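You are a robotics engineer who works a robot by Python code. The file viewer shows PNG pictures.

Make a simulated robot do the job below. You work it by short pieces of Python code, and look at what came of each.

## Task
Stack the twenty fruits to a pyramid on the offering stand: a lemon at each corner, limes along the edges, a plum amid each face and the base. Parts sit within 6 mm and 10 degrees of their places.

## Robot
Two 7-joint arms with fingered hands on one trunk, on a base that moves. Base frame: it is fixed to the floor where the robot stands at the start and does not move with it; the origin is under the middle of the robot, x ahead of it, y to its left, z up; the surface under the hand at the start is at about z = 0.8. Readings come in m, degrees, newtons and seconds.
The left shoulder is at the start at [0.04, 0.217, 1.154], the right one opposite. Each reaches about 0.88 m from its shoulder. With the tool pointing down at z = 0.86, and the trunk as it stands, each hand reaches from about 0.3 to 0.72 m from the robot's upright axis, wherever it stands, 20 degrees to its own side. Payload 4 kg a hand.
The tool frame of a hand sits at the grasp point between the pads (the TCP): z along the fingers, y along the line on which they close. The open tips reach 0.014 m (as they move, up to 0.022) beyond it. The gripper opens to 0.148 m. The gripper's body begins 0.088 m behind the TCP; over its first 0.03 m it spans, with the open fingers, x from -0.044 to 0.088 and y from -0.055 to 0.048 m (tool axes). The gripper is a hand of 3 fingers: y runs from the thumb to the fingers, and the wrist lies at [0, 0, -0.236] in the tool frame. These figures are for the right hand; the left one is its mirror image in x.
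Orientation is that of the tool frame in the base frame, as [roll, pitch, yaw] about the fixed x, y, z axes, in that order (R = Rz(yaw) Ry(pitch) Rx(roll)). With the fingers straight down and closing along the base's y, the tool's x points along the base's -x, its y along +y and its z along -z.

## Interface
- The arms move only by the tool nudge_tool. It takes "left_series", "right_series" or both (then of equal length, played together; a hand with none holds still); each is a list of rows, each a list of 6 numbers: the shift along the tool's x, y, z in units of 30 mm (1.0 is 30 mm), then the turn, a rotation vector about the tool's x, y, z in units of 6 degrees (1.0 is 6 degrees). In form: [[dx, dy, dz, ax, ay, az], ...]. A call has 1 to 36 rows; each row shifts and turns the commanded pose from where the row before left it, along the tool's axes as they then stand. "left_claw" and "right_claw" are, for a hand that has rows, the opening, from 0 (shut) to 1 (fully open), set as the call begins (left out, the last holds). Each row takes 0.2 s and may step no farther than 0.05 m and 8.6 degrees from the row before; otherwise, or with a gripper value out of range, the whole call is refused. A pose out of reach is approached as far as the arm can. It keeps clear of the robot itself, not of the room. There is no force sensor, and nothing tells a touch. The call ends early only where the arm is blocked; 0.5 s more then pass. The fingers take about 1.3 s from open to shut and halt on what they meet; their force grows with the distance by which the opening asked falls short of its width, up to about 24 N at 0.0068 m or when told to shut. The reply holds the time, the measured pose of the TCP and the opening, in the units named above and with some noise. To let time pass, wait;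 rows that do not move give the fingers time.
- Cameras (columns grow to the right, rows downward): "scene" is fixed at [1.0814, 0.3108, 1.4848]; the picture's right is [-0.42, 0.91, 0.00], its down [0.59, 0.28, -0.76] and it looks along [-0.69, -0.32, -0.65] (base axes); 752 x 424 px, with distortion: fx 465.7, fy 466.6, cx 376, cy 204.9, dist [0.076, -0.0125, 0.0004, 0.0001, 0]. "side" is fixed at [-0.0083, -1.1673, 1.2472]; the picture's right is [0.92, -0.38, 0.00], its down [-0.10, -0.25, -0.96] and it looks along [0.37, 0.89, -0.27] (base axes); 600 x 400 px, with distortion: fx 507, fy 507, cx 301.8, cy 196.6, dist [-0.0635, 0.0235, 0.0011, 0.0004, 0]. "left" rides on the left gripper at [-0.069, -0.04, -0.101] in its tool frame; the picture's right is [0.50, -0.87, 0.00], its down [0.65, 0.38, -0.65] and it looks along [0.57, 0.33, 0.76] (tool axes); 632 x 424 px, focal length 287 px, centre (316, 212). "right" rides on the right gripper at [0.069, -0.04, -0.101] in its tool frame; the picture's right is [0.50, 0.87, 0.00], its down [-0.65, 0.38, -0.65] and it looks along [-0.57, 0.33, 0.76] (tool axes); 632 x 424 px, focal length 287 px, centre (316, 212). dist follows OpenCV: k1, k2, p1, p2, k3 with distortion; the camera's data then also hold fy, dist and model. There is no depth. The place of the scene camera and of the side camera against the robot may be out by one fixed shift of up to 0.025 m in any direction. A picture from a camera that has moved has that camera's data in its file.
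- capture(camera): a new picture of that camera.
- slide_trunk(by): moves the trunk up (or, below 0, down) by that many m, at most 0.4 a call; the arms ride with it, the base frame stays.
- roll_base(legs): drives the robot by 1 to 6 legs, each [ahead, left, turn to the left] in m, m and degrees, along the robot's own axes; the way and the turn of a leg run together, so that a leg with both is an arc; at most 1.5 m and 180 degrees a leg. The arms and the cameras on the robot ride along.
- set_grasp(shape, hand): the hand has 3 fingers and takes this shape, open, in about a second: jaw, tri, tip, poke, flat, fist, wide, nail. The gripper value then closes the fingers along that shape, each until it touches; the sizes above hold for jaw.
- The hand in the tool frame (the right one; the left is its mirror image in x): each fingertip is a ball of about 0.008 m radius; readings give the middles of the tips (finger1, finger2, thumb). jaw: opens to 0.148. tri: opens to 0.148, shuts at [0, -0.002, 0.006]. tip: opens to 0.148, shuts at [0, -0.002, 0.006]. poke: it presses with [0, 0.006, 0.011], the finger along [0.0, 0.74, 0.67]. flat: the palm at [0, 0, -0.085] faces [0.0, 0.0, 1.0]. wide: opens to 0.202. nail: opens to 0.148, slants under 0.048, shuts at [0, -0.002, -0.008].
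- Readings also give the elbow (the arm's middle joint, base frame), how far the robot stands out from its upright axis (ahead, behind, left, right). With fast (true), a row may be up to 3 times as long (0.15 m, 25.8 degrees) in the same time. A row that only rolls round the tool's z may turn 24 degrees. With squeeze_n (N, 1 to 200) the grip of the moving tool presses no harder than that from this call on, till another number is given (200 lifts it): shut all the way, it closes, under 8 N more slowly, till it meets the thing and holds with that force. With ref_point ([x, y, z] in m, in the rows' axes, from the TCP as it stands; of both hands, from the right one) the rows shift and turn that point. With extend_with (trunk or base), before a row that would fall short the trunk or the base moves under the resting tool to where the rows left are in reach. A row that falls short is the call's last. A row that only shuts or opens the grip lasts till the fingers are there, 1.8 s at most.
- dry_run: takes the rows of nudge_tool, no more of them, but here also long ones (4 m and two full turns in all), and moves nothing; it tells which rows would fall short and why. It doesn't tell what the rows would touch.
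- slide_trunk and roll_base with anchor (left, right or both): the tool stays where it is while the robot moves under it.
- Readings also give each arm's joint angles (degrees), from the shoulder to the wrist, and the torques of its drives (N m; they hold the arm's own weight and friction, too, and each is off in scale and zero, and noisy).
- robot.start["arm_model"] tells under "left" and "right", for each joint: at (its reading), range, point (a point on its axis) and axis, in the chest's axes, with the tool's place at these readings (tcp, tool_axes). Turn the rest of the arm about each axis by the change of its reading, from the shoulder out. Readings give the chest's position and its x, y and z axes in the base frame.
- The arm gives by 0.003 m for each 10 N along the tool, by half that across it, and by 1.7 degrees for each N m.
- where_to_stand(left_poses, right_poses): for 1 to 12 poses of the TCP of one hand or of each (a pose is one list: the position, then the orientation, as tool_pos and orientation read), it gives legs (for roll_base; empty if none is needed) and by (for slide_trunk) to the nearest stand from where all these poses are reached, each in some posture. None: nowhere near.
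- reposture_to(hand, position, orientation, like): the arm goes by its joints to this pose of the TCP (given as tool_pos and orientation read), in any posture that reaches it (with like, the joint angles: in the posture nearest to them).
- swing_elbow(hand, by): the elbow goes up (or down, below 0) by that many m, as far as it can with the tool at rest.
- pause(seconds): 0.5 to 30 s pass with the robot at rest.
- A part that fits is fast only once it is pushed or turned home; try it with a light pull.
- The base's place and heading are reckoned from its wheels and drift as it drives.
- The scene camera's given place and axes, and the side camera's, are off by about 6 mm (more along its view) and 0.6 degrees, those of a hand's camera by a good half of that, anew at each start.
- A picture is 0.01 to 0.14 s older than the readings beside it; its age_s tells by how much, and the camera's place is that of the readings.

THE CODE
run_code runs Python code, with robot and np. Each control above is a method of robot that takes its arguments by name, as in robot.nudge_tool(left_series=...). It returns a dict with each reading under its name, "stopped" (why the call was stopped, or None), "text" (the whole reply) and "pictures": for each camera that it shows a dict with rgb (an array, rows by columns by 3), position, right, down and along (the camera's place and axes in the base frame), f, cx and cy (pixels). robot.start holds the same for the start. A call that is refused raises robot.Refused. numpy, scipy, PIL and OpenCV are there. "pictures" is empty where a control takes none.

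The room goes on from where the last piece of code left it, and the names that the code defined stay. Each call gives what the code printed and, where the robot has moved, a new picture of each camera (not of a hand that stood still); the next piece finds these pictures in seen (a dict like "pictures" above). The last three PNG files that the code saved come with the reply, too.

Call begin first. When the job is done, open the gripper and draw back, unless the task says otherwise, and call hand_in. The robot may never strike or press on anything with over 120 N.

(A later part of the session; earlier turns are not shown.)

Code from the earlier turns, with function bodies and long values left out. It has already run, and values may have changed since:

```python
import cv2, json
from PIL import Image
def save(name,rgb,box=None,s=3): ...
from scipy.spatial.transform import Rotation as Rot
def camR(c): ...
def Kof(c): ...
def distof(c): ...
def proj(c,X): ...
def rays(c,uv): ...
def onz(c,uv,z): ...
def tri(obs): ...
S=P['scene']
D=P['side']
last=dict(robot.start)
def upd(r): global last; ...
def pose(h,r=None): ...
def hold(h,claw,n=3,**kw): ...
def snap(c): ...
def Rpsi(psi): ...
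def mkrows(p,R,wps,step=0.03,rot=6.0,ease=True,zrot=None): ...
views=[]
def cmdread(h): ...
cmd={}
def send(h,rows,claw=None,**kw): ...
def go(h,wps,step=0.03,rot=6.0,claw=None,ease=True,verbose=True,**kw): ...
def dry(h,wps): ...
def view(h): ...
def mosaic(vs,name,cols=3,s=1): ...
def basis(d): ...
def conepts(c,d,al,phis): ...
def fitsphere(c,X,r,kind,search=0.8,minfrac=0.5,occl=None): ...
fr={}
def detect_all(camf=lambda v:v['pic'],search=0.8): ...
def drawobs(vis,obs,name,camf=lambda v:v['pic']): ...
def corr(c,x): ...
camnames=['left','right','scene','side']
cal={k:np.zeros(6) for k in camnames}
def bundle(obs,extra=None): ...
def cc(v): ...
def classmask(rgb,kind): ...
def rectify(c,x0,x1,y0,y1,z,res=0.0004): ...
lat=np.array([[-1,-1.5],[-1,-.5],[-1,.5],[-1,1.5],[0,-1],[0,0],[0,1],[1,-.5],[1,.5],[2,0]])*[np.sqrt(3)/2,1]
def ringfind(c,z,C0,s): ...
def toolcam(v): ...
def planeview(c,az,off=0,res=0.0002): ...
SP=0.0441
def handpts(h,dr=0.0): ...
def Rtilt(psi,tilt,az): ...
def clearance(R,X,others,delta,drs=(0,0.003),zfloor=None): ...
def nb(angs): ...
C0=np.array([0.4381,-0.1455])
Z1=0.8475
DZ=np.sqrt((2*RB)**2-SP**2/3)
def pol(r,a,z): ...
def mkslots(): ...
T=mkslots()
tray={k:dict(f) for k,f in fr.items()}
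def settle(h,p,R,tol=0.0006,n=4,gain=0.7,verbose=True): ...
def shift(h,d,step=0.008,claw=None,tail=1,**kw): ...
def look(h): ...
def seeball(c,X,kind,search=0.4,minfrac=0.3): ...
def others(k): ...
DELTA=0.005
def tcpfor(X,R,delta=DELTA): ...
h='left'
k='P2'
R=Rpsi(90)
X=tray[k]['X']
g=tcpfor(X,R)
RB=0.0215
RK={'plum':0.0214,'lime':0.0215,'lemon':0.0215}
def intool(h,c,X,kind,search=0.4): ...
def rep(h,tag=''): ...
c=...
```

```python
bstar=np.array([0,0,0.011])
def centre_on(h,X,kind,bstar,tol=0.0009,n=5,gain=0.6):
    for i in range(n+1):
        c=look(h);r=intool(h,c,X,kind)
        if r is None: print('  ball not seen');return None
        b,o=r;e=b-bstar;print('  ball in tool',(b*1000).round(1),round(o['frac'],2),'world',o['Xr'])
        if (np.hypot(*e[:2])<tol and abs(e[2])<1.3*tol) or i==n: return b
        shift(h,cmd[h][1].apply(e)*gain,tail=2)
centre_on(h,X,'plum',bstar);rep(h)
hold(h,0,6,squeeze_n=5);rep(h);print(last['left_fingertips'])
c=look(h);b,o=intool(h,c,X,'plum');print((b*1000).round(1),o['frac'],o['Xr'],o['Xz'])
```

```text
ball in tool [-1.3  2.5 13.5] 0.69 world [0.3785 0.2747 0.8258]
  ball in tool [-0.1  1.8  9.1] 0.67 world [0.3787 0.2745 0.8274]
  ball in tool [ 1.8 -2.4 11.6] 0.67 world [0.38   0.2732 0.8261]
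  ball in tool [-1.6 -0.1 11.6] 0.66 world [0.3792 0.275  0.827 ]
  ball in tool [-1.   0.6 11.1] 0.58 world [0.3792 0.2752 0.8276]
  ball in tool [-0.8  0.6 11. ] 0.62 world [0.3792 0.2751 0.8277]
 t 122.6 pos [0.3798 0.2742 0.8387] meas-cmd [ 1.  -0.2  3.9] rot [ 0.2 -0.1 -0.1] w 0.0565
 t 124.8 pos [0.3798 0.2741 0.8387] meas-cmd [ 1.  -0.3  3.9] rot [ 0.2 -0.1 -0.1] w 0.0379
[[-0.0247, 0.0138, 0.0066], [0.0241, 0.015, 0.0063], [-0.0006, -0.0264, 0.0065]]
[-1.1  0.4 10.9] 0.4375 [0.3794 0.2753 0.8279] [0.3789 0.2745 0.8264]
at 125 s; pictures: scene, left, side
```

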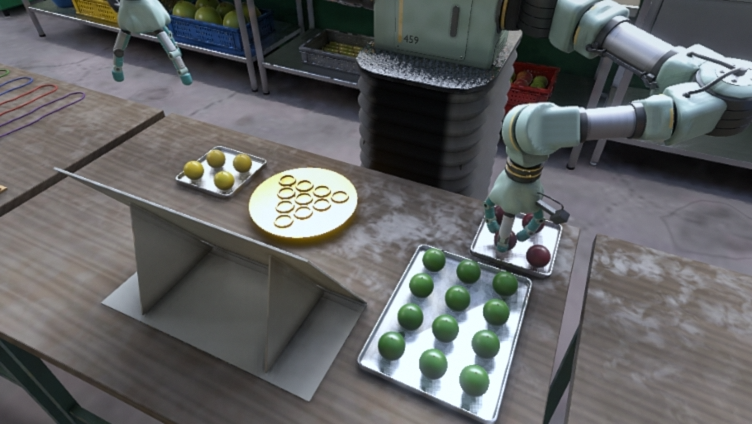

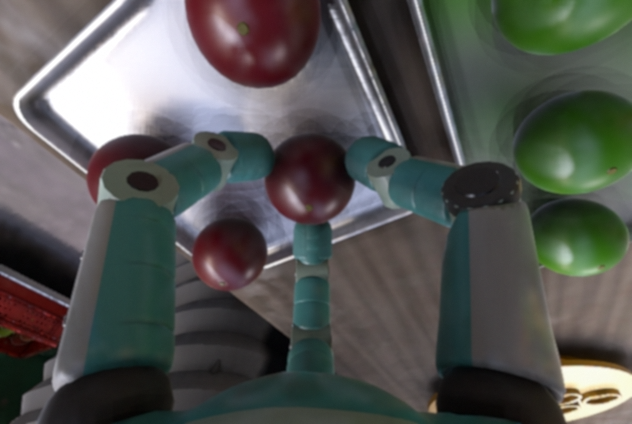

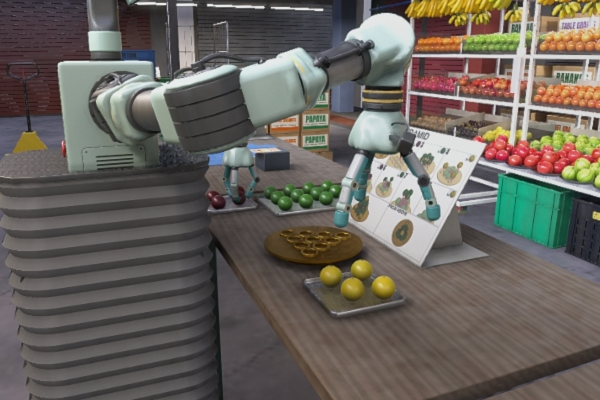

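```python
def inhand(h,kind,guess=None,show=True):
    c=look(h);tp,tR=pose(h)
    o=seeball(c,tp+tR.apply(bstar if guess is None else guess),kind,0.2,0.25)
    if o is None: print('  NO BALL IN HAND SEEN; width',last[h+'_gripper_width']); return None,c
    b=tR.inv().apply(o['Xr']-tp)
    ft=np.array(last[h+'_fingertips'])
    if show: print('  held',(b*1000).round(1),round(o['frac'],2),'uv',o['uv'].round(1),'tips mean',(ft.mean(0)*1000).round(1),'w',last[h+'_gripper_width'])
    return b,c
inhand(h,'plum')
shift(h,[0,0,0.03],step=0.008);rep(h);inhand(h,'plum')
shift(h,[0,0,0.06],step=0.02);rep(h);inhand(h,'plum')
upd(robot.pause(seconds=5));inhand(h,'plum');print(last['left_fingertips'])
```

```text
held [-0.9  0.8 11.6] 0.5 uv [309.5 179.3] tips mean [-0.4  0.8  6.5] w 0.0379
 t 126.4 pos [0.3808 0.2752 0.8669] meas-cmd [2.  0.8 2.1] rot [ 0.2 -0.1 -0.1] w 0.0379
  held [-1.4  0.9  9.8] 0.42 uv [309.  179.2] tips mean [-0.4  0.8  6.5] w 0.0379
 t 127.8 pos [0.3798 0.2752 0.9276] meas-cmd [1.  0.8 2.8] rot [ 0.2 -0.1 -0.1] w 0.0379
  held [ 0.1  1.6 15. ] 0.41 uv [309.3 177.9] tips mean [-0.4  0.8  6.5] w 0.0379
  held [-0.4  1.3 13.6] 0.44 uv [309.1 178.4] tips mean [-0.4  0.8  6.5] w 0.0382
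[[-0.0247, 0.0138, 0.0066], [0.0241, 0.015, 0.0063], [-0.0006, -0.0264, 0.0065]]
at 133 s; pictures: scene, left, side
```

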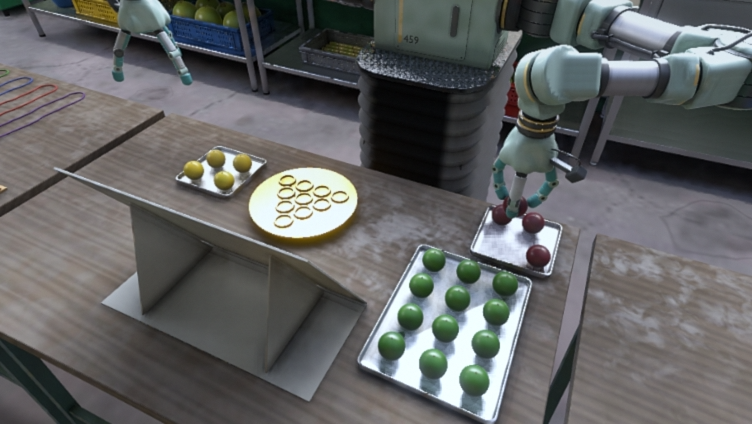

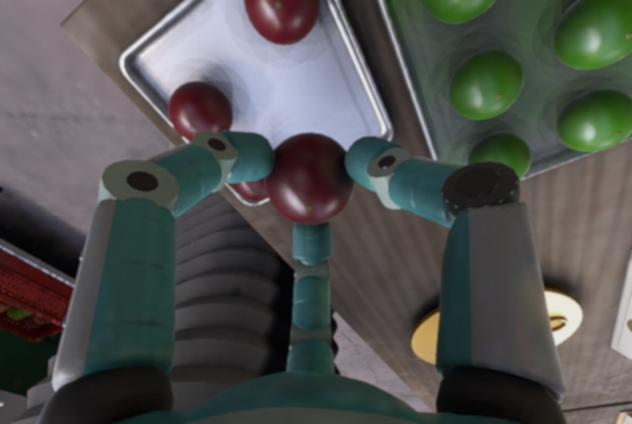

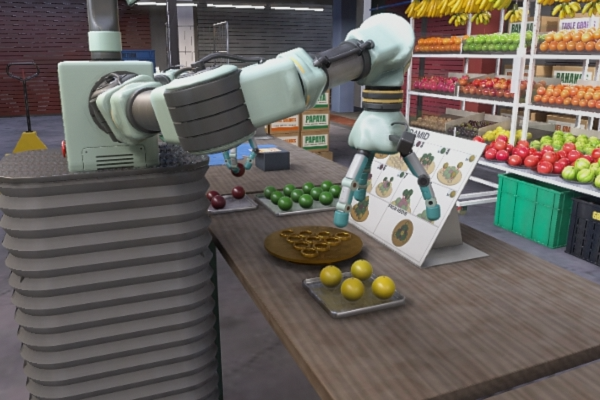

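```python
def circ(ft):
    ft=np.array(ft)[:,:2];A=2*(ft[1:]-ft[0]);b=(ft[1:]**2).sum(1)-(ft[0]**2).sum();c=np.linalg.solve(A,b);return c,np.linalg.norm(ft[0]-c)
def inhand(h,kind,guess=None,show=True):
    c=look(h);tp,tR=pose(h)
    o=seeball(c,tp+tR.apply(np.array([0,0,0.012]) if guess is None else guess),kind,0.2,0.25)
    if o is None: print('  NO BALL IN HAND SEEN; width',last[h+'_gripper_width']); return None,c
    b=tR.inv().apply(o['Xr']-tp)
    cxy,rad=circ(last[h+'_fingertips']);p0=tR.inv().apply(c['position']-tp);d=tR.inv().apply(o['d'])
    t=((cxy-p0[:2])@d[:2])/(d[:2]@d[:2]);b2=p0+t*d
    if show: print('  held by size',(b*1000).round(1),'by axis',(b2*1000).round(1),round(o['frac'],2),'uv',o['uv'].round(1),'tips c',(cxy*1000).round(1),'r',round(rad*1000,1),'w',last[h+'_gripper_width'])
    return 0.75*b2+0.25*b,c
Robs=Rot.from_euler('x',25,degrees=True)*Rpsi(60)
Pobs=np.array([0.44,-0.36,0.95])
go('right',[(Pobs,Robs)],rot=7)
b,c=inhand(h,'plum')
R=Rpsi(90);g=T['c']-R.apply(b)
go(h,[([0.40,0.2,0.97],R),([0.438,-0.1455,0.96],R),(g+[0,0,0.025],R)],step=0.035)
upd(robot.pause(seconds=0.5));rep(h)
def ringshift(c,z=0.8315,skip=(),show=True):
    res=0.0004
    im8=rectify(c,0.36,0.56,-0.245,-0.045,z,res);im=im8.astype(np.float32)
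    hsv=cv2.cvtColor(im8,cv2.COLOR_RGB2HSV);gold=((hsv[...,0]>12)&(hsv[...,0]<29)&(hsv[...,1]>110)).astype(np.float32)
    g=np.log(im[...,:2].sum(2)+10)
    yy,xx=np.mgrid[-60:61,-60:61];rr=np.hypot(yy,xx)*res
    Tm=np.exp(-((rr-0.0157)/0.0017)**2)-0.5*np.exp(-((rr-0.0118)/0.0017)**2)*1.33-0.5*np.exp(-((rr-0.0196)/0.0017)**2)*0.8
    Tm-=Tm.mean();Rr=cv2.filter2D(g,-1,Tm.astype(np.float32));Vv=cv2.filter2D(gold,-1,((rr<0.021)/(rr<0.021).sum()).astype(np.float32))
    out={}
    for i,l in enumerate(lat):
        q=C0+l*SP;r0=int(round((0.56-q[0])/res));c0=int(round((-0.045-q[1])/res))
        w=Rr[r0-14:r0+15,c0-14:c0+15];a,b=np.unravel_index(w.argmax(),w.shape)
        if Vv[r0,c0]>0.93 and i not in skip: out[i]=np.array([0.56-(r0+a-14)*res,-0.045-(c0+b-14)*res])-q
    if show: print('  rings',{i:(o*1000).round(1).tolist() for i,o in out.items()})
    return np.median(list(out.values()),0) if out else None
def extern(h,b,kind,cams=('right','scene','side')):
    tp,tR=pose(h);X=tp+tR.apply(b);ob=[]
    print('  ball by readings',X)
    for k in cams:
        c=look(k);o=seeball(c,X,kind,0.3,0.25)
        if o:
            v=X-c['position'];e=o['d']*(v@o['d'])-v
            print('  ',k,round(o['frac'],2),'ray offset mm',(e*1000).round(1));ob.append((c,o['uv']))
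    if len(ob)>1: print('   tri',tri(ob)[0])
b,c=inhand(h,'plum');print(ringshift(c));print(ringshift(look('right')));extern(h,b,'plum')
```

```text
right t 134.8 pos [ 0.4393 -0.3596  0.9522] err mm [-0.7  0.4  2.2] rot err [-0.11  0.15  0.33] w 0.1481
  held by size [-1.1  0.6 11.5] by axis [ 0.   1.3 13.5] 0.44 uv [309.8 179.2] tips c [0.  1.3] r 27.7 w 0.0382
left t 139.5 pos [ 0.4393 -0.145   0.8878] err mm [0.1 0.8 2.3] rot err [ 0.2 -0.1 -0.1] w 0.0382
 t 140.0 pos [ 0.4392 -0.1448  0.8876] meas-cmd [-0.   1.   2.1] rot [ 0.2 -0.1 -0.1] w 0.0382
  NO BALL IN HAND SEEN; width 0.0382
  rings {6: [0.7, -0.0], 8: [1.3, 0.0], 9: [0.3, 0.1]}
[0.0007 0.    ]
  rings {0: [0.1, -4.1], 1: [0.5, -4.7], 2: [0.9, -5.2], 4: [-0.5, -5.0], 5: [0.3, -5.1], 7: [-0.3, -5.5], 8: [-0.3, -5.2], 9: [-0.1, -5.5]}
[ 0.     -0.0051]
Traceback (most recent call last):
  File "code21", line 44, in <module>
    b,c=inhand(h,'plum');print(ringshift(c));print(ringshift(look('right')));extern(h,b,'plum')
                                                                             ~~~~~~^^^^^^^^^^^^
  File "code21", line 36, in extern
    tp,tR=pose(h);X=tp+tR.apply(b);ob=[]
                       ~~~~~~~~^^^
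IndexError: tuple index out of range
at 140 s; pictures: scene, right, left, side
```

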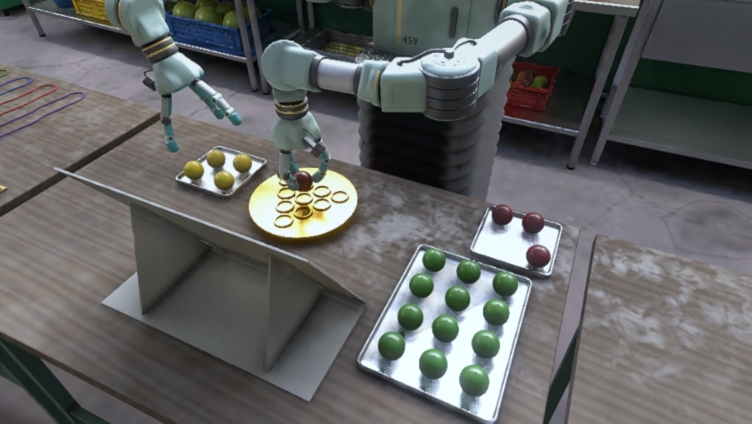

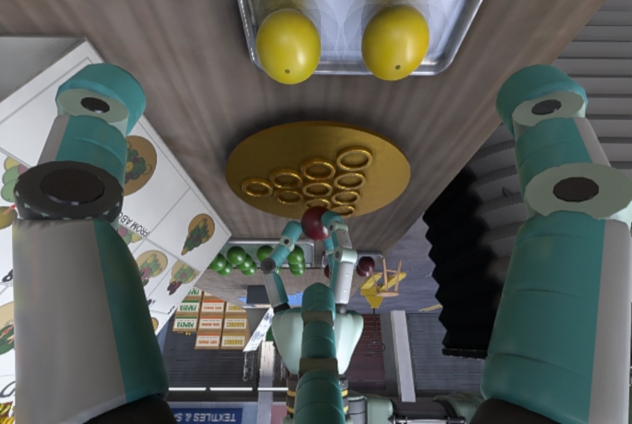

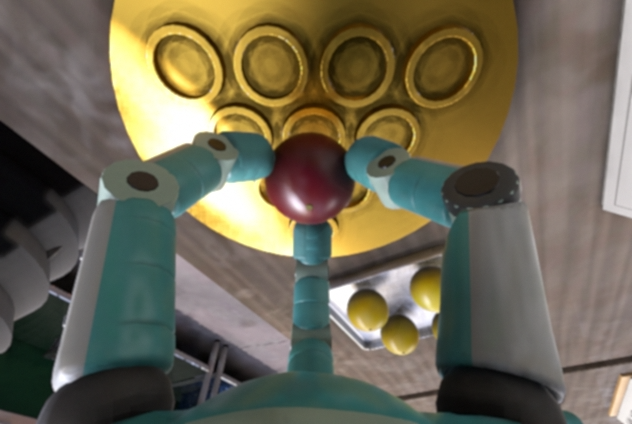

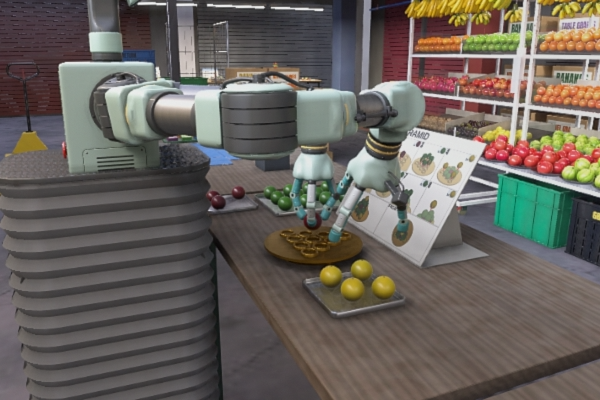

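```python
def classmask(rgb,kind):
    hsv=cv2.cvtColor(rgb,cv2.COLOR_RGB2HSV).astype(float); H,Sx,V=hsv[...,0]*2,hsv[...,1]/255,hsv[...,2]/255
    sc=rgb.shape[1]==752
    if kind=='lime': return (H>62)&(H<145)&(Sx>(0.22 if sc else 0.3))&(V>0.06)
    if kind=='lemon': return (H>40)&(H<68)&(Sx>(0.35 if sc else 0.5))&(V>0.2)
    if kind=='plum': return ((H>300)|(H<25))&(Sx>0.2)&(V>0.05)
b,c=inhand(h,'plum')
if b is None: b=np.array([-0.0003,0.0011,0.013])
extern(h,b,'plum')
tp,tR=pose(h)
d=T['c']+[0.0005,0,0.004]-(tp+tR.apply(b));print(d)
shift(h,d,step=0.005,tail=2);rep(h)
b2,c=inhand(h,'plum');print(ringshift(c));extern(h,b,'plum')
save('a.png',look('right')['rgb'][::-1,::-1].copy(),(210,140,420,320),5)
```

```text
held by size [-0.7  0.5 13.1] by axis [ 0.2  1.  14.6] 0.53 uv [309.6 178.4] tips c [0.  1.3] r 27.7 w 0.0382
  ball by readings [ 0.4383 -0.1447  0.8734]
   right 0.66 ray offset mm [-0.1  0.3  0.8]
   scene 0.27 ray offset mm [ 0.9  0.2 -1.1]
   side 0.7 ray offset mm [-0.4  0.8  1.8]
   tri [ 0.4389 -0.1434  0.8739]
[ 0.0003 -0.0008 -0.0219]
 t 141.6 pos [ 0.4387 -0.1458  0.8656] meas-cmd [-0.8  0.7  1.9] rot [ 0.2 -0.1 -0.1] w 0.0382
  held by size [-0.4 -0.7 11.7] by axis [ 0.8  0.1 13.7] 0.38 uv [309.7 178.4] tips c [0.  1.3] r 27.7 w 0.0382
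  rings {6: [1.1, -0.0], 8: [1.7, -0.4], 9: [1.1, -0.3]}
[ 0.0011 -0.0003]
  ball by readings [ 0.4378 -0.1457  0.8514]
   right 0.61 ray offset mm [0.7 0.5 1. ]
   scene 0.25 ray offset mm [ 0.1  0.3 -0.3]
   side 0.56 ray offset mm [0.3 1.  3. ]
   tri [ 0.4388 -0.1443  0.8528]
at 142 s; pictures: scene, left, side, a.png
```

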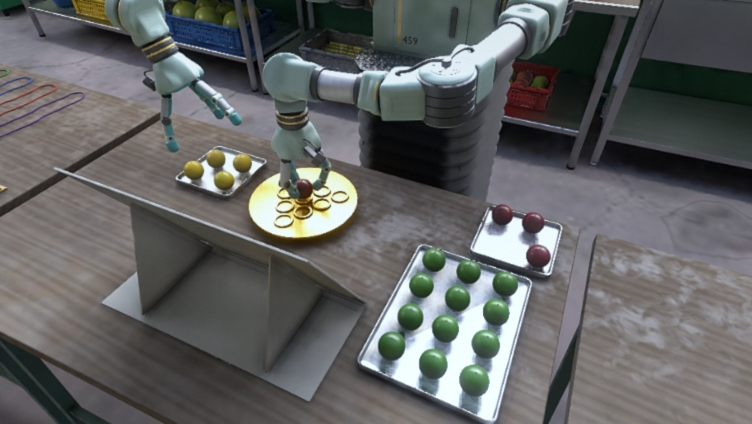

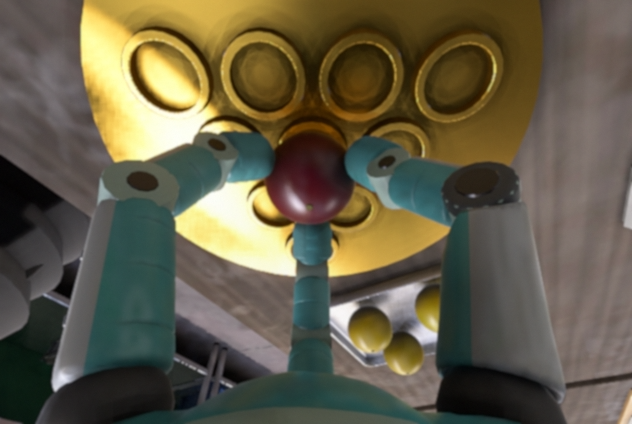

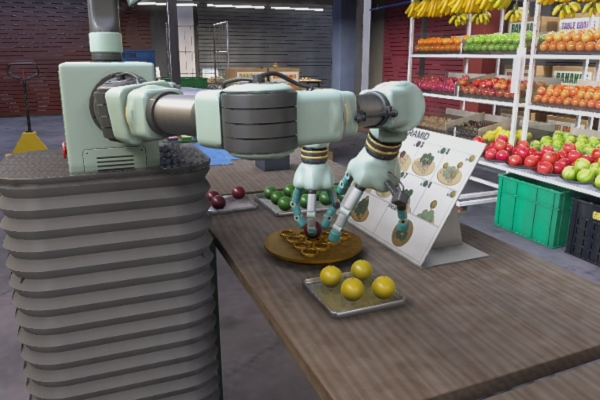

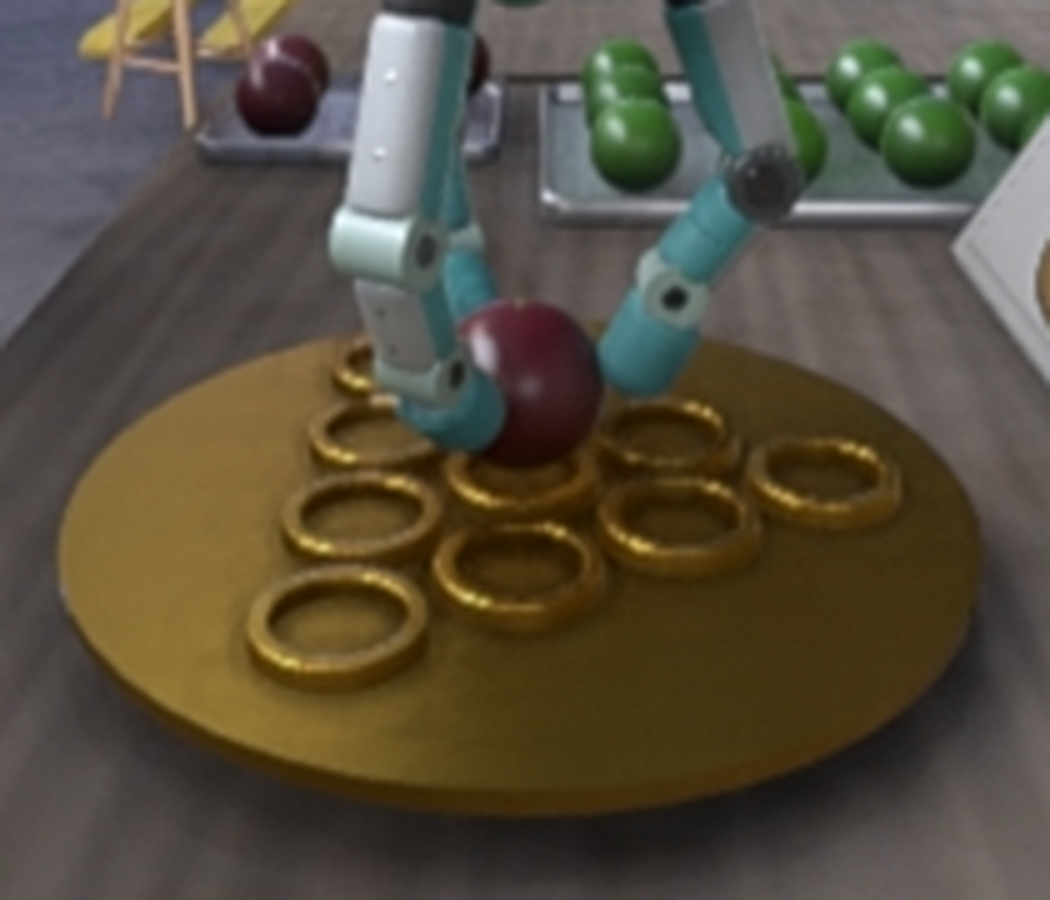

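```python
for dz in (0.004,0.003,0.002):
    shift(h,[0.0003,0,-dz],step=0.002,tail=2);rep(h)
    b2,c=inhand(h,'plum');extern(h,b,'plum',('right',))
print(ringshift(c,0.828))
save('a.png',look('right')['rgb'][::-1,::-1].copy(),(210,140,420,320),5)
```

```text
t 143.1 pos [ 0.4408 -0.1458  0.8606] meas-cmd [1.  0.7 0.9] rot [ 0.2 -0.1 -0.1] w 0.0382
  held by size [-0.3  1.4 12. ] by axis [-0.1  1.5 12.4] 0.52 uv [309.6 178.3] tips c [0.  1.3] r 27.7 w 0.0382
  ball by readings [ 0.4399 -0.1457  0.8464]
   right 0.5 ray offset mm [-1.6  0.7  1.5]
 t 144.0 pos [ 0.4396 -0.1453  0.8592] meas-cmd [-0.5  1.2  2.5] rot [ 0.2 -0.1 -0.1] w 0.0381
  held by size [ 2.4  1.  14. ] by axis [ 0.9  0.  11.4] 0.38 uv [309.8 179.7] tips c [0.  1.3] r 27.7 w 0.0381
  ball by readings [ 0.4387 -0.1452  0.845 ]
   right 0.53 ray offset mm [-1.5  0.2  0.4]
 t 144.9 pos [ 0.4401 -0.1453  0.8588] meas-cmd [-0.3  1.2  4.1] rot [ 0.2 -0.  -0.1] w 0.0382
  held by size [ 2.  1. 13.] by axis [ 0.7  0.2 10.8] 0.41 uv [309.3 180.2] tips c [0.  1.3] r 27.7 w 0.0382
  ball by readings [ 0.4392 -0.1452  0.8446]
   right 0.56 ray offset mm [-0.8  0.1  0.2]
  rings {6: [-0.1, -1.6], 8: [1.3, -2.0], 9: [1.5, -2.7]}
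[ 0.0013 -0.002 ]
at 145 s; pictures: scene, left, side, a.png
```

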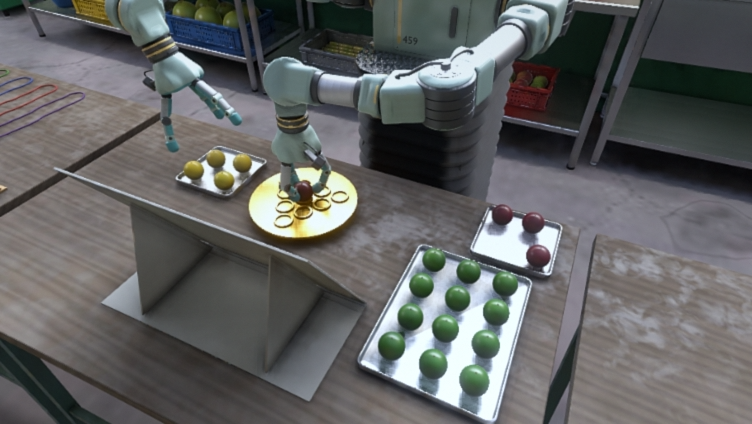

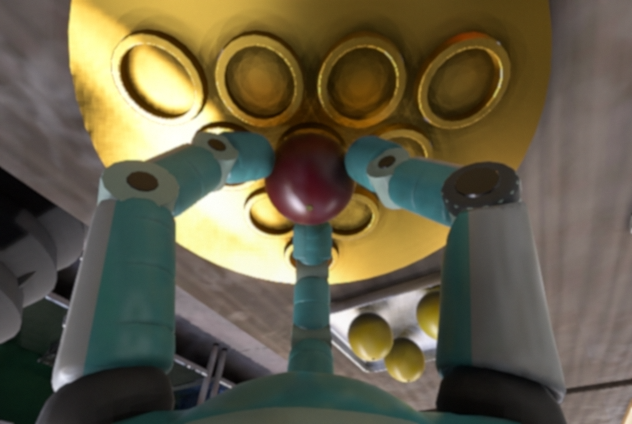

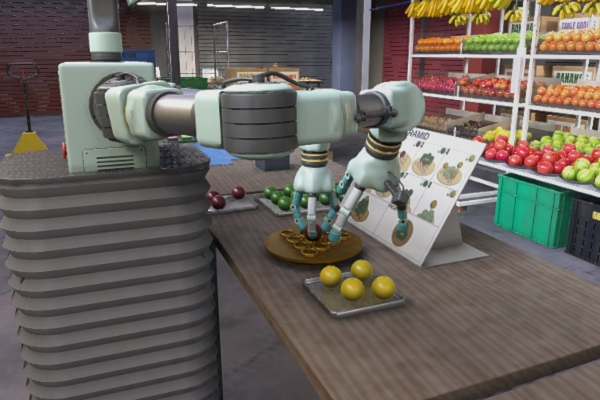

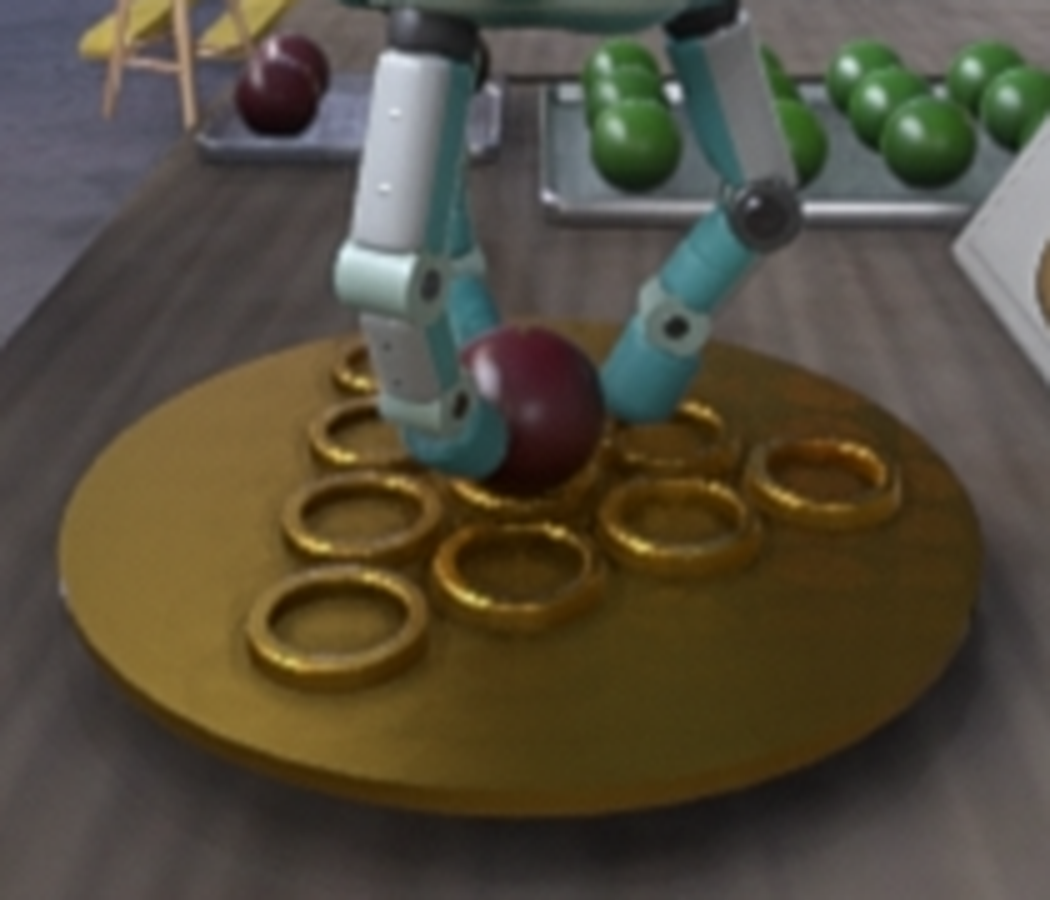

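```python
shift(h,[0,0,0.0015],tail=1);rep(h)
hold(h,0.050/0.148,4);rep(h);print(last['left_fingertips'])
c=look(h);o=seeball(c,T['c'],'plum');print(o['Xr'],o['frac'])
shift(h,[0,0,0.04],step=0.01);rep(h)
def locate(X,kind,cams,show=True):
    ob=[]
    for k,c in cams.items():
        o=seeball(c,X,kind,0.3,0.3)
        if o:
            ob.append((c,o['uv']))
            if show: print('  ',k,round(o['frac'],2),'by size',o['Xr'],'at z',o['Xz'])
    if len(ob)>1:
        Y,e=tri(ob)
        if show: print('   tri',Y,np.round(e,2))
        return Y
locate(T['c']-[0,0,0.002],'plum',{k:look(k) for k in camnames})
go(h,[([0.44,-0.06,0.98],R)],claw=0.056/0.148)
upd(robot.pause(seconds=0.5))
cams={k:look(k) for k in camnames}
locate(T['c']-[0,0,0.002],'plum',cams)
for z in (0.826,0.829,0.832): print(z,ringshift(cams['left'],z,show=False),ringshift(cams['right'],z,show=False))
```

```text
t 145.5 pos [ 0.4401 -0.1456  0.8593] meas-cmd [-0.3  0.9  3.1] rot [ 0.2 -0.1 -0.1] w 0.0369
 t 147.2 pos [ 0.4395 -0.1465  0.859 ] meas-cmd [-0.9  0.   2.8] rot [ 0.2 -0.1 -0.1] w 0.0486
[[-0.0277, 0.0158, 0.0059], [0.0298, 0.0162, 0.0066], [-0.0001, -0.033, 0.0052]]
[ 0.4401 -0.1463  0.846 ] 0.5
 t 148.8 pos [ 0.4413 -0.146   0.898 ] meas-cmd [0.9 0.5 1.8] rot [ 0.2 -0.1 -0.1] w 0.0486
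   left 0.5 by size [ 0.4396 -0.1462  0.8448] at z [ 0.4398 -0.1459  0.8455]
   right 0.7 by size [ 0.4385 -0.1454  0.8448] at z [ 0.4385 -0.1468  0.8455]
   side 0.88 by size [ 0.4491 -0.1203  0.8368] at z [ 0.4393 -0.1424  0.8455]
   tri [ 0.4388 -0.1456  0.8457] [1.81 0.63 0.52]
left t 150.4 pos [ 0.4397 -0.059   0.9811] err mm [-0.3  1.   1.1] rot err [ 0.1 -0.1 -0.1] w 0.0551
   left 0.69 by size [ 0.4373 -0.1477  0.8444] at z [ 0.4375 -0.147   0.8455]
   right 0.64 by size [ 0.4384 -0.1468  0.8454] at z [ 0.4384 -0.1469  0.8455]
   scene 0.41 by size [ 0.4628 -0.1278  0.8734] at z [ 0.4344 -0.1487  0.8455]
   side 0.83 by size [ 0.4501 -0.1186  0.836 ] at z [ 0.4393 -0.1429  0.8455]
   tri [ 0.4376 -0.1469  0.8467] [0.6  1.09 0.62 0.15]
0.826 [-0.0029 -0.004 ] [-0.0009  0.0042]
0.829 [-0.0015 -0.002 ] [-0.0003 -0.0014]
0.832 [-0.0007 -0.0003] [-0.0005 -0.0055]
at 151 s; pictures: scene, left, side
```

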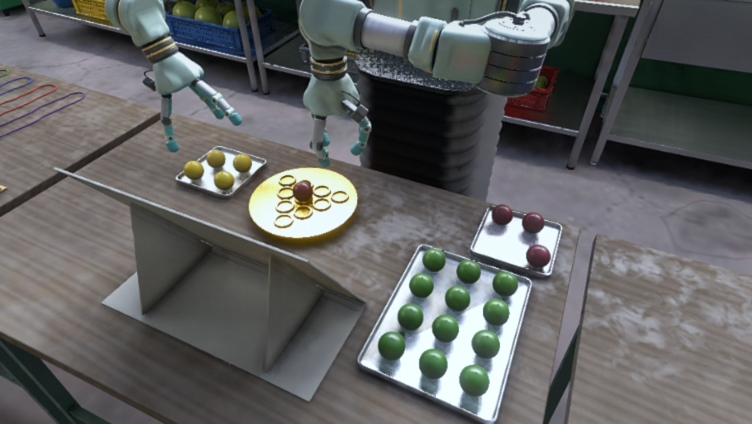

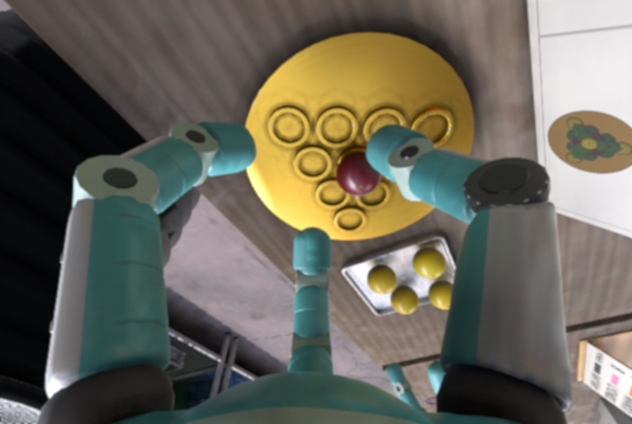

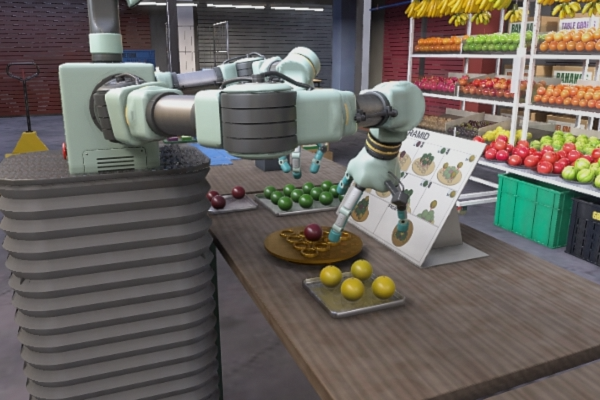

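```python
C0=np.array([0.4382,-0.1458]);Z1=0.8455;RB=0.0215;DZ=np.sqrt((2*RB)**2-SP**2/3);T=mkslots();print(DZ)
placed={'c':'plum'};tray.pop('P2')
Sc=corr(S,cal['scene'])
def sp(a): return np.array(a)/3+[150,120]
print(tri([(Sc,sp([818,378])),(cc(views[15]),[192,88]),(cc(views[11]),[447,143])]), tri([(Sc,sp([1143,483])),(cc(views[12]),[222,91]),(cc(views[16]),[398,153])]))
print(onz(Sc,sp([[818,378],[1143,483],[1030,906],[625,722]]),0.812))
print(onz(Sc,sp([[1025,258],[1236,318],[1200,465],[962,388]]),0.812))
print(onz(Sc,sp([[205,79],[349,123],[232,226],[78,175]]),0.812))
print(tri([(Sc,[307,261]),(corr(D,cal['side']),[384,121])]),tri([(Sc,[57,169]),(corr(D,cal['side']),[486,144])]),tri([(Sc,[366,303]),(corr(D,cal['side']),[336,214])]))
```

```text
0.03465155119182978
(array([0.4511, 0.1318, 0.8149]), [np.float64(1.3576944000307776), np.float64(0.6313515420701109), np.float64(2.611584468027979)]) (array([0.4488, 0.3395, 0.8118]), [np.float64(0.5337454343870606), np.float64(2.6328866054327174), np.float64(1.6078526968245102)])
[[0.4505 0.1334 0.812 ]
 [0.4495 0.3403 0.812 ]
 [0.7259 0.3398 0.812 ]
 [0.7235 0.1292 0.812 ]]
[[0.2758 0.2252 0.812 ]
 [0.2769 0.3689 0.812 ]
 [0.4204 0.3685 0.812 ]
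 [0.4194 0.2207 0.812 ]]
[[ 0.3416 -0.4523  0.812 ]
 [ 0.3429 -0.3088  0.812 ]
 [ 0.4867 -0.3103  0.812 ]
 [ 0.4866 -0.4529  0.812 ]]
(array([0.7668, 0.09  , 1.063 ]), [np.float64(0.048525922312384805), np.float64(0.019281014067997666)]) (array([ 0.7633, -0.3266,  1.062 ]), [np.float64(3.2963103696809073), np.float64(1.791724365579965)]) (array([0.6148, 0.0883, 0.8015]), [np.float64(0.809697856744368), np.float64(0.48471018169544416)])
at 151 s; pictures: none, as the robot has not moved
```

```python
def rimpts(x0,x1,y0,y1):
    P=[]
    for t in np.linspace(0,1,70): P+=[[x0+(x1-x0)*t,y0],[x0+(x1-x0)*t,y1],[x0,y0+(y1-y0)*t],[x1,y0+(y1-y0)*t]]
    return np.c_[P,np.full(len(P),0.812),np.full(len(P),0.004)]
FIX=np.vstack([rimpts(0.449,0.726,0.129,0.340),rimpts(0.276,0.420,0.222,0.368),rimpts(0.342,0.487,-0.453,-0.309)]+
  [np.c_[C0[0]+l[0]*SP+0.0157*np.cos(np.linspace(0,6.28,30)),C0[1]+l[1]*SP+0.0157*np.sin(np.linspace(0,6.28,30)),np.full(30,0.8275),np.full(30,0.003)] for l in lat])
def fullhand(h,dr):
    sg=-1 if h=='left' else 1
    return np.vstack([handpts(h,dr),[[sg*0.069,-0.04,-0.105,0.026],[sg*0.05,-0.03,-0.125,0.025],[0,0,-0.125,0.056],[0,0,-0.17,0.045],[0,0,-0.236,0.06]]])
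def boarddist(W):
    a=np.array([0.615,0.80]);d=np.array([0.152,0.263]);L=np.linalg.norm(d);d=d/L
    q=W[:,[0,2]]-a;t=np.clip(q@d,0,L);e=q-t[:,None]*d
    dy=np.maximum(0,np.maximum(W[:,1]-0.092,-0.335-W[:,1]))
    return np.sqrt((e**2).sum(1)+dy**2)
BZ=0.0125
def clr(h,R,X,balls,drs=(0,0.003),bz=BZ,detail=False):
    tcp=X-R.apply([0,0,bz]);m=[1,1,1,1]
    for dr in drs:
        H=fullhand(h,dr);W=tcp+R.apply(H[:,:3])
        if len(balls): m[0]=min(m[0],(np.linalg.norm(W[:,None]-np.array(balls)[None],axis=2)-H[:,3:4]-RB).min())
        F=FIX[np.linalg.norm(FIX[:,:2]-X[:2],axis=1)<0.12];lo=W[:,2]<0.87
        if len(F) and lo.any(): m[1]=min(m[1],(np.linalg.norm(W[lo][:,None]-F[None,:,:3],axis=2)-H[lo,3:4]-F[None,:,3]).min())
        m[2]=min(m[2],(W[:,2]-H[:,3]-np.where(np.linalg.norm(W[:,:2]-C0,axis=1)<0.125,0.823,0.805)).min())
        m[3]=min(m[3],(boarddist(W)-H[:,3]).min())
    return (np.array(m)*1000).round(1) if detail else min(m)
SH={'left':np.array([0.04,0.217,1.154]),'right':np.array([0.04,-0.217,1.154])}
def reach(h,R,X): return np.linalg.norm(X-R.apply([0,0,BZ+0.236])-SH[h])
seq=[('a330','left',0,330),('a270','right',33,240),('a210','left',33,180),('a30','left',33,60),('a150','left',33,120),('a90','left',40,90),
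('k120','right',33,120),('k0','right',33,0),('k240','right',33,240),
('p300','left',0,300),('p180','left',0,150),('p60','left',33,60),('m0','right',33,0),('m240','right',33,240),('m120','left',33,120),
('n0','left',0,0),('n240','left',0,210),('n120','left',33,120),('top','right',0,0)]
done=['c']
for s,hh,tilt,az in seq:
    balls=[T[j] for j in done]
    if tilt==0:
        print(s,[(ps,round(clr(hh,Rtilt(ps,0,0),T[s],balls)*1000,1)) for ps in range(0,120,15)],round(reach(hh,Rpsi(0),T[s]),3))
    else:
        print(s,[(t,clr(hh,Rtilt(az-90,t,az),T[s],balls,detail=True).tolist()) for t in (tilt-4,tilt,tilt+4)],round(reach(hh,Rtilt(az-90,tilt,az),T[s]),3))
    done.append(s)
```

```text
a330 [(0, np.float64(-19.5)), (15, np.float64(-15.9)), (30, np.float64(-8.2)), (45, np.float64(0.3)), (60, np.float64(8.4)), (75, np.float64(0.3)), (90, np.float64(-8.2)), (105, np.float64(-15.9))] 0.585
a270 [(29, [2.9, 4.1, 11.0, 154.9]), (33, [4.7, 2.9, 9.6, 154.5]), (37, [6.4, 1.7, 8.3, 154.0])] 0.357
a210 [(29, [2.9, 5.4, 11.0, 191.2]), (33, [4.7, 4.1, 9.6, 193.4]), (37, [6.4, 2.9, 8.3, 195.7])] 0.457
a30 [(29, [2.9, 5.3, 11.0, 88.4]), (33, [4.7, 4.0, 9.6, 85.5]), (37, [6.4, 2.8, 8.3, 82.6])] 0.56
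a150 [(29, [2.9, 4.1, 11.0, 191.7]), (33, [4.7, 2.9, 9.6, 191.3]), (37, [6.4, 1.6, 8.3, 190.9])] 0.381
a90 [(36, [2.5, 2.6, 8.6, 133.8]), (40, [4.8, 1.4, 7.3, 132.7]), (44, [7.1, 0.2, 6.0, 131.2])] 0.445
k120 [(29, [2.9, 11.3, 11.0, 191.7]), (33, [4.7, 10.4, 9.6, 191.3]), (37, [6.4, 9.5, 8.3, 190.9])] 0.4
k0 [(29, [2.9, 11.4, 11.0, 54.2]), (33, [4.7, 10.5, 9.6, 36.8]), (37, [6.4, 9.6, 8.3, 19.5])] 0.622
k240 [(29, [2.9, 11.3, 11.0, 191.7]), (33, [4.7, 10.4, 9.6, 191.3]), (37, [6.4, 9.5, 8.3, 190.9])] 0.329
p300 [(0, np.float64(13.9)), (15, np.float64(15.3)), (30, np.float64(14.0)), (45, np.float64(15.3)), (60, np.float64(13.9)), (75, np.float64(12.1)), (90, np.float64(11.5)), (105, np.float64(12.1))] 0.564
p180 [(0, np.float64(8.1)), (15, np.float64(0.3)), (30, np.float64(-8.0)), (45, np.float64(-15.4)), (60, np.float64(-18.8)), (75, np.float64(-15.4)), (90, np.float64(-8.0)), (105, np.float64(0.3))] 0.521
p60 [(29, [2.9, 1000.0, 45.6, 127.8]), (33, [1.9, 1000.0, 44.2, 124.9]), (37, [0.6, 1000.0, 42.9, 122.0])] 0.532
m0 [(29, [2.9, 1000.0, 45.6, 93.5]), (33, [4.7, 1000.0, 44.2, 76.2]), (37, [6.4, 1000.0, 42.9, 58.9])] 0.592
m240 [(29, [2.9, 1000.0, 45.6, 191.3]), (33, [4.7, 1000.0, 44.2, 190.6]), (37, [6.4, 1000.0, 42.9, 189.9])] 0.325
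m120 [(29, [2.9, 1000.0, 45.6, 191.3]), (33, [4.7, 1000.0, 44.2, 190.6]), (37, [6.4, 1000.0, 42.9, 189.9])] 0.371
n0 [(0, np.float64(13.9)), (15, np.float64(15.3)), (30, np.float64(14.0)), (45, np.float64(15.3)), (60, np.float64(13.9)), (75, np.float64(12.1)), (90, np.float64(11.5)), (105, np.float64(12.1))] 0.558
n240 [(0, np.float64(-19.5)), (15, np.float64(-15.9)), (30, np.float64(-8.2)), (45, np.float64(0.3)), (60, np.float64(8.1)), (75, np.float64(0.3)), (90, np.float64(-8.0)), (105, np.float64(-15.4))] 0.545
n120 [(29, [2.9, 1000.0, 80.3, 196.2]), (33, [4.7, 1000.0, 78.9, 195.5]), (37, [6.4, 1000.0, 77.6, 194.7])] 0.39
top [(0, np.float64(13.9)), (15, np.float64(16.5)), (30, np.float64(19.8)), (45, np.float64(16.5)), (60, np.float64(13.9)), (75, np.float64(12.1)), (90, np.float64(11.5)), (105, np.float64(12.1))] 0.407
at 151 s; pictures: none, as the robot has not moved
```

```python
def O(psi,tilt=0,az=0): return np.array([psi,tilt*np.cos(np.radians(az)),tilt*np.sin(np.radians(az))],float)
def RO(o): return Rtilt(o[0],np.hypot(o[1],o[2]),np.degrees(np.arctan2(o[2],o[1])))
ori={'left':O(90),'right':O(60,25,270)}
def pathposes(h,wps,step,rot,p=None,o=None):
    p=cmd[h][0] if p is None else p;o=ori[h] if o is None else o;out=[]
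    for q,Q in wps:
        q=np.array(q,float)
        n=max(np.linalg.norm(q-p)/step,np.linalg.norm(Q-o)*1.08/rot)
        if n>2 and step<0.06:
            n=int(np.ceil(n+1.5));w=np.ones(n);w[0]=w[-1]=0.35
            if n>3: w[1]=w[-2]=0.9
        else: n=max(1,int(np.ceil(n)));w=np.ones(n)
        for t in np.cumsum(w)/w.sum(): out.append((p+(q-p)*t,RO(o+(Q-o)*t)))
        p,o=q,Q
    return out
def torows(h,poses):
    p,R=cmd[h];rows=[]
    for pn,Rn in poses:
        rows.append([float(x) for x in list(R.inv().apply(pn-p)/0.03)+list(np.degrees((R.inv()*Rn).as_rotvec())/6)]);p,R=pn,Rn
    return rows
def allballs(skip=None): return [f['X'] for j,f in tray.items() if j!=skip]+[T[j] for j in placed if j!=skip]
def drypath(h,wps):
    rows=torows(h,pathposes(h,wps,0.15,25))
    if len(rows)>36: rows=torows(h,pathposes(h,wps,0.3,50))
    t=robot.dry_run(**{h+'_series':rows})['text']
    return t.startswith('every row is in reach'),t.split('\n'+h+' fingertips')[0]
def mv(h,wps,step=0.035,rot=7,claw=None,tail=0,check=True,**kw):
    poses=pathposes(h,wps,step,rot)
    if check:
        ok,t=drypath(h,wps)
        if not ok: raise RuntimeError('dry run: '+t)
    send(h,torows(h,poses)+[[0]*6]*tail,claw,**kw)
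    cmd[h]=poses[-1];ori[h]=np.array(wps[-1][1],float)
def off(h): return pose(h)[0]-cmd[h][0]
def bestpick(h,k,tilt,azs,dpsi):
    X=tray[k]['X'];res=[]
    for az in azs:
        R=RO(O(az+dpsi,tilt,az));u=-R.apply([0,0,1]);u=u+[0,0,0.6];u/=np.linalg.norm(u)
        m=min(clr(h,R,X+u*s,allballs(k),(0,0.007)) for s in (0,0.02,0.04))
        res.append((az,round(float(m)*1000,1),round(float(reach(h,R,X)),3)))
    return res
OPEN=0.056/0.148
def pick_approach(h,k,o,via=()):
    X=tray[k]['X'];kind=tray[k]['kind'];R=RO(o);ax=-R.apply([0,0,1])
    g=X+ax*BZ
    print('pick clearance',clr(h,R,X,allballs(k),(0,0.007),detail=True))
    mv(h,list(via)+[(g+ax*0.03+[0,0,0.07],o),(g+ax*0.03,o)],claw=OPEN,tail=1)
    c=look(h);s=seeball(c,X,kind);d=np.zeros(3)
    if s: d=s['Xz']-X;print('  seen off',(d*1000).round(1),round(s['frac'],2),'by size',((s['Xr']-X)*1000).round(1))
    if np.linalg.norm(d)>0.006: raise RuntimeError('fruit not where expected')
    o1=off(h)
    mv(h,[(g+d*0.7-o1,o)],step=0.007,tail=1,check=False)
    for i in range(3):
        c=look(h);s=seeball(c,X,kind);tp,tR=pose(h)
        Y=s['Xz'] if s else X+d
        b=tR.inv().apply(Y-tp);e=b-[0,0.0005,BZ];print('  ball in tool',(b*1000).round(1),s and round(s['frac'],2),'off',(off(h)*1000).round(1))
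        if (np.hypot(*e[:2])<0.0016 and abs(e[2])<0.0018) or i==2: break
        shift(h,tR.apply(e)*0.55,tail=1)
def pick_close(h,k):
    kind=tray[k]['kind'];X=tray[k]['X']
    hold(h,0,5,squeeze_n=5);tp,tR=pose(h);bread=tR.inv().apply(X-tp)
    b0,_=inhand(h,kind)
    shift(h,[0,0,0.03],step=0.008,tail=0);shift(h,[0,0,0.05],step=0.02,tail=0)
    b,_=inhand(h,kind);print('  by readings at grasp',(bread*1000).round(1))
    if not 0.033<last[h+'_gripper_width']<0.046: raise RuntimeError('nothing held?')
    tray.pop(k);held[h]=dict(kind=kind,b=b if b is not None else b0,k=k)
held={}
print(bestpick('left','L2',0,range(90,240,15),-90))
print(bestpick('right','L0',32,range(180,280,10),-90))
```

```text
[(90, -3.5, 0.463), (105, -0.6, 0.463), (120, 6.6, 0.463), (135, 8.1, 0.463), (150, 7.2, 0.463), (165, -0.1, 0.463), (180, -3.0, 0.463), (195, -3.4, 0.463), (210, -7.4, 0.463), (225, -3.5, 0.463)]
[(180, -1.7, 0.512), (190, -2.9, 0.497), (200, -3.1, 0.485), (210, -3.0, 0.477), (220, -3.1, 0.474), (230, -3.1, 0.476), (240, -3.1, 0.483), (250, -3.1, 0.495), (260, -2.9, 0.51), (270, -1.8, 0.528)]
at 151 s; pictures: none, as the robot has not moved
```

```python
from PIL import ImageDraw
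ims=[]
for c in (corr(D,cal['side']),look('right'),cc(views[15]),cc(views[11])):
    p0=proj(c,[0.47,0.14,0.812])[0];x0,y0=int(p0[0])-50,int(p0[1])-35
    im=Image.fromarray(c['rgb']).crop((x0,y0,x0+100,y0+70)).resize((900,630),Image.BICUBIC);dr=ImageDraw.Draw(im)
    for z,col in ((0.802,'blue'),(0.812,'red')):
        for pts in ([[0.449,y,z] for y in np.arange(0.129,0.2,0.006)],[[x,0.129,z] for x in np.arange(0.449,0.56,0.006)]):
            for q in (proj(c,pts)+0.5-[x0,y0])*9: dr.ellipse([q[0]-2,q[1]-2,q[0]+2,q[1]+2],fill=col)
    ims.append(np.array(im))
mosaic([{'pic':{'rgb':i}} for i in ims],'a.png',2)
print(bestpick('left','L0',0,range(90,240,15),-90))
for k in ('L1','L3','L4'): print(k,bestpick('right',k,32,range(170,290,10),-90))
```

```text
[(90, 6.1, 0.458), (105, 8.6, 0.458), (120, 5.9, 0.458), (135, -3.0, 0.458), (150, -6.9, 0.458), (165, -2.9, 0.458), (180, -3.0, 0.458), (195, -0.0, 0.458), (210, 7.2, 0.458), (225, 8.6, 0.458)]
L1 [(170, -2.6, 0.583), (180, 4.7, 0.564), (190, -2.5, 0.547), (200, -10.5, 0.533), (210, -18.4, 0.523), (220, -20.6, 0.518), (230, -14.8, 0.518), (240, -5.8, 0.523), (250, -3.3, 0.533), (260, -3.0, 0.546), (270, -1.9, 0.563), (280, -2.5, 0.582)]
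L3 [(170, -2.4, 0.573), (180, -2.1, 0.555), (190, -2.9, 0.541), (200, -3.2, 0.531), (210, -6.0, 0.525), (220, -15.0, 0.524), (230, -20.5, 0.528), (240, -18.1, 0.537), (250, -10.2, 0.55), (260, -2.2, 0.566), (270, 4.5, 0.585), (280, 1.3, 0.606)]
L4 [(170, -2.3, 0.621), (180, 0.5, 0.603), (190, -2.5, 0.587), (200, -10.5, 0.575), (210, -18.3, 0.568), (220, -20.5, 0.565), (230, -20.5, 0.566), (240, -18.0, 0.573), (250, -10.2, 0.584), (260, -2.2, 0.599), (270, -1.0, 0.617), (280, -2.5, 0.637)]
at 151 s; pictures: a.png
```

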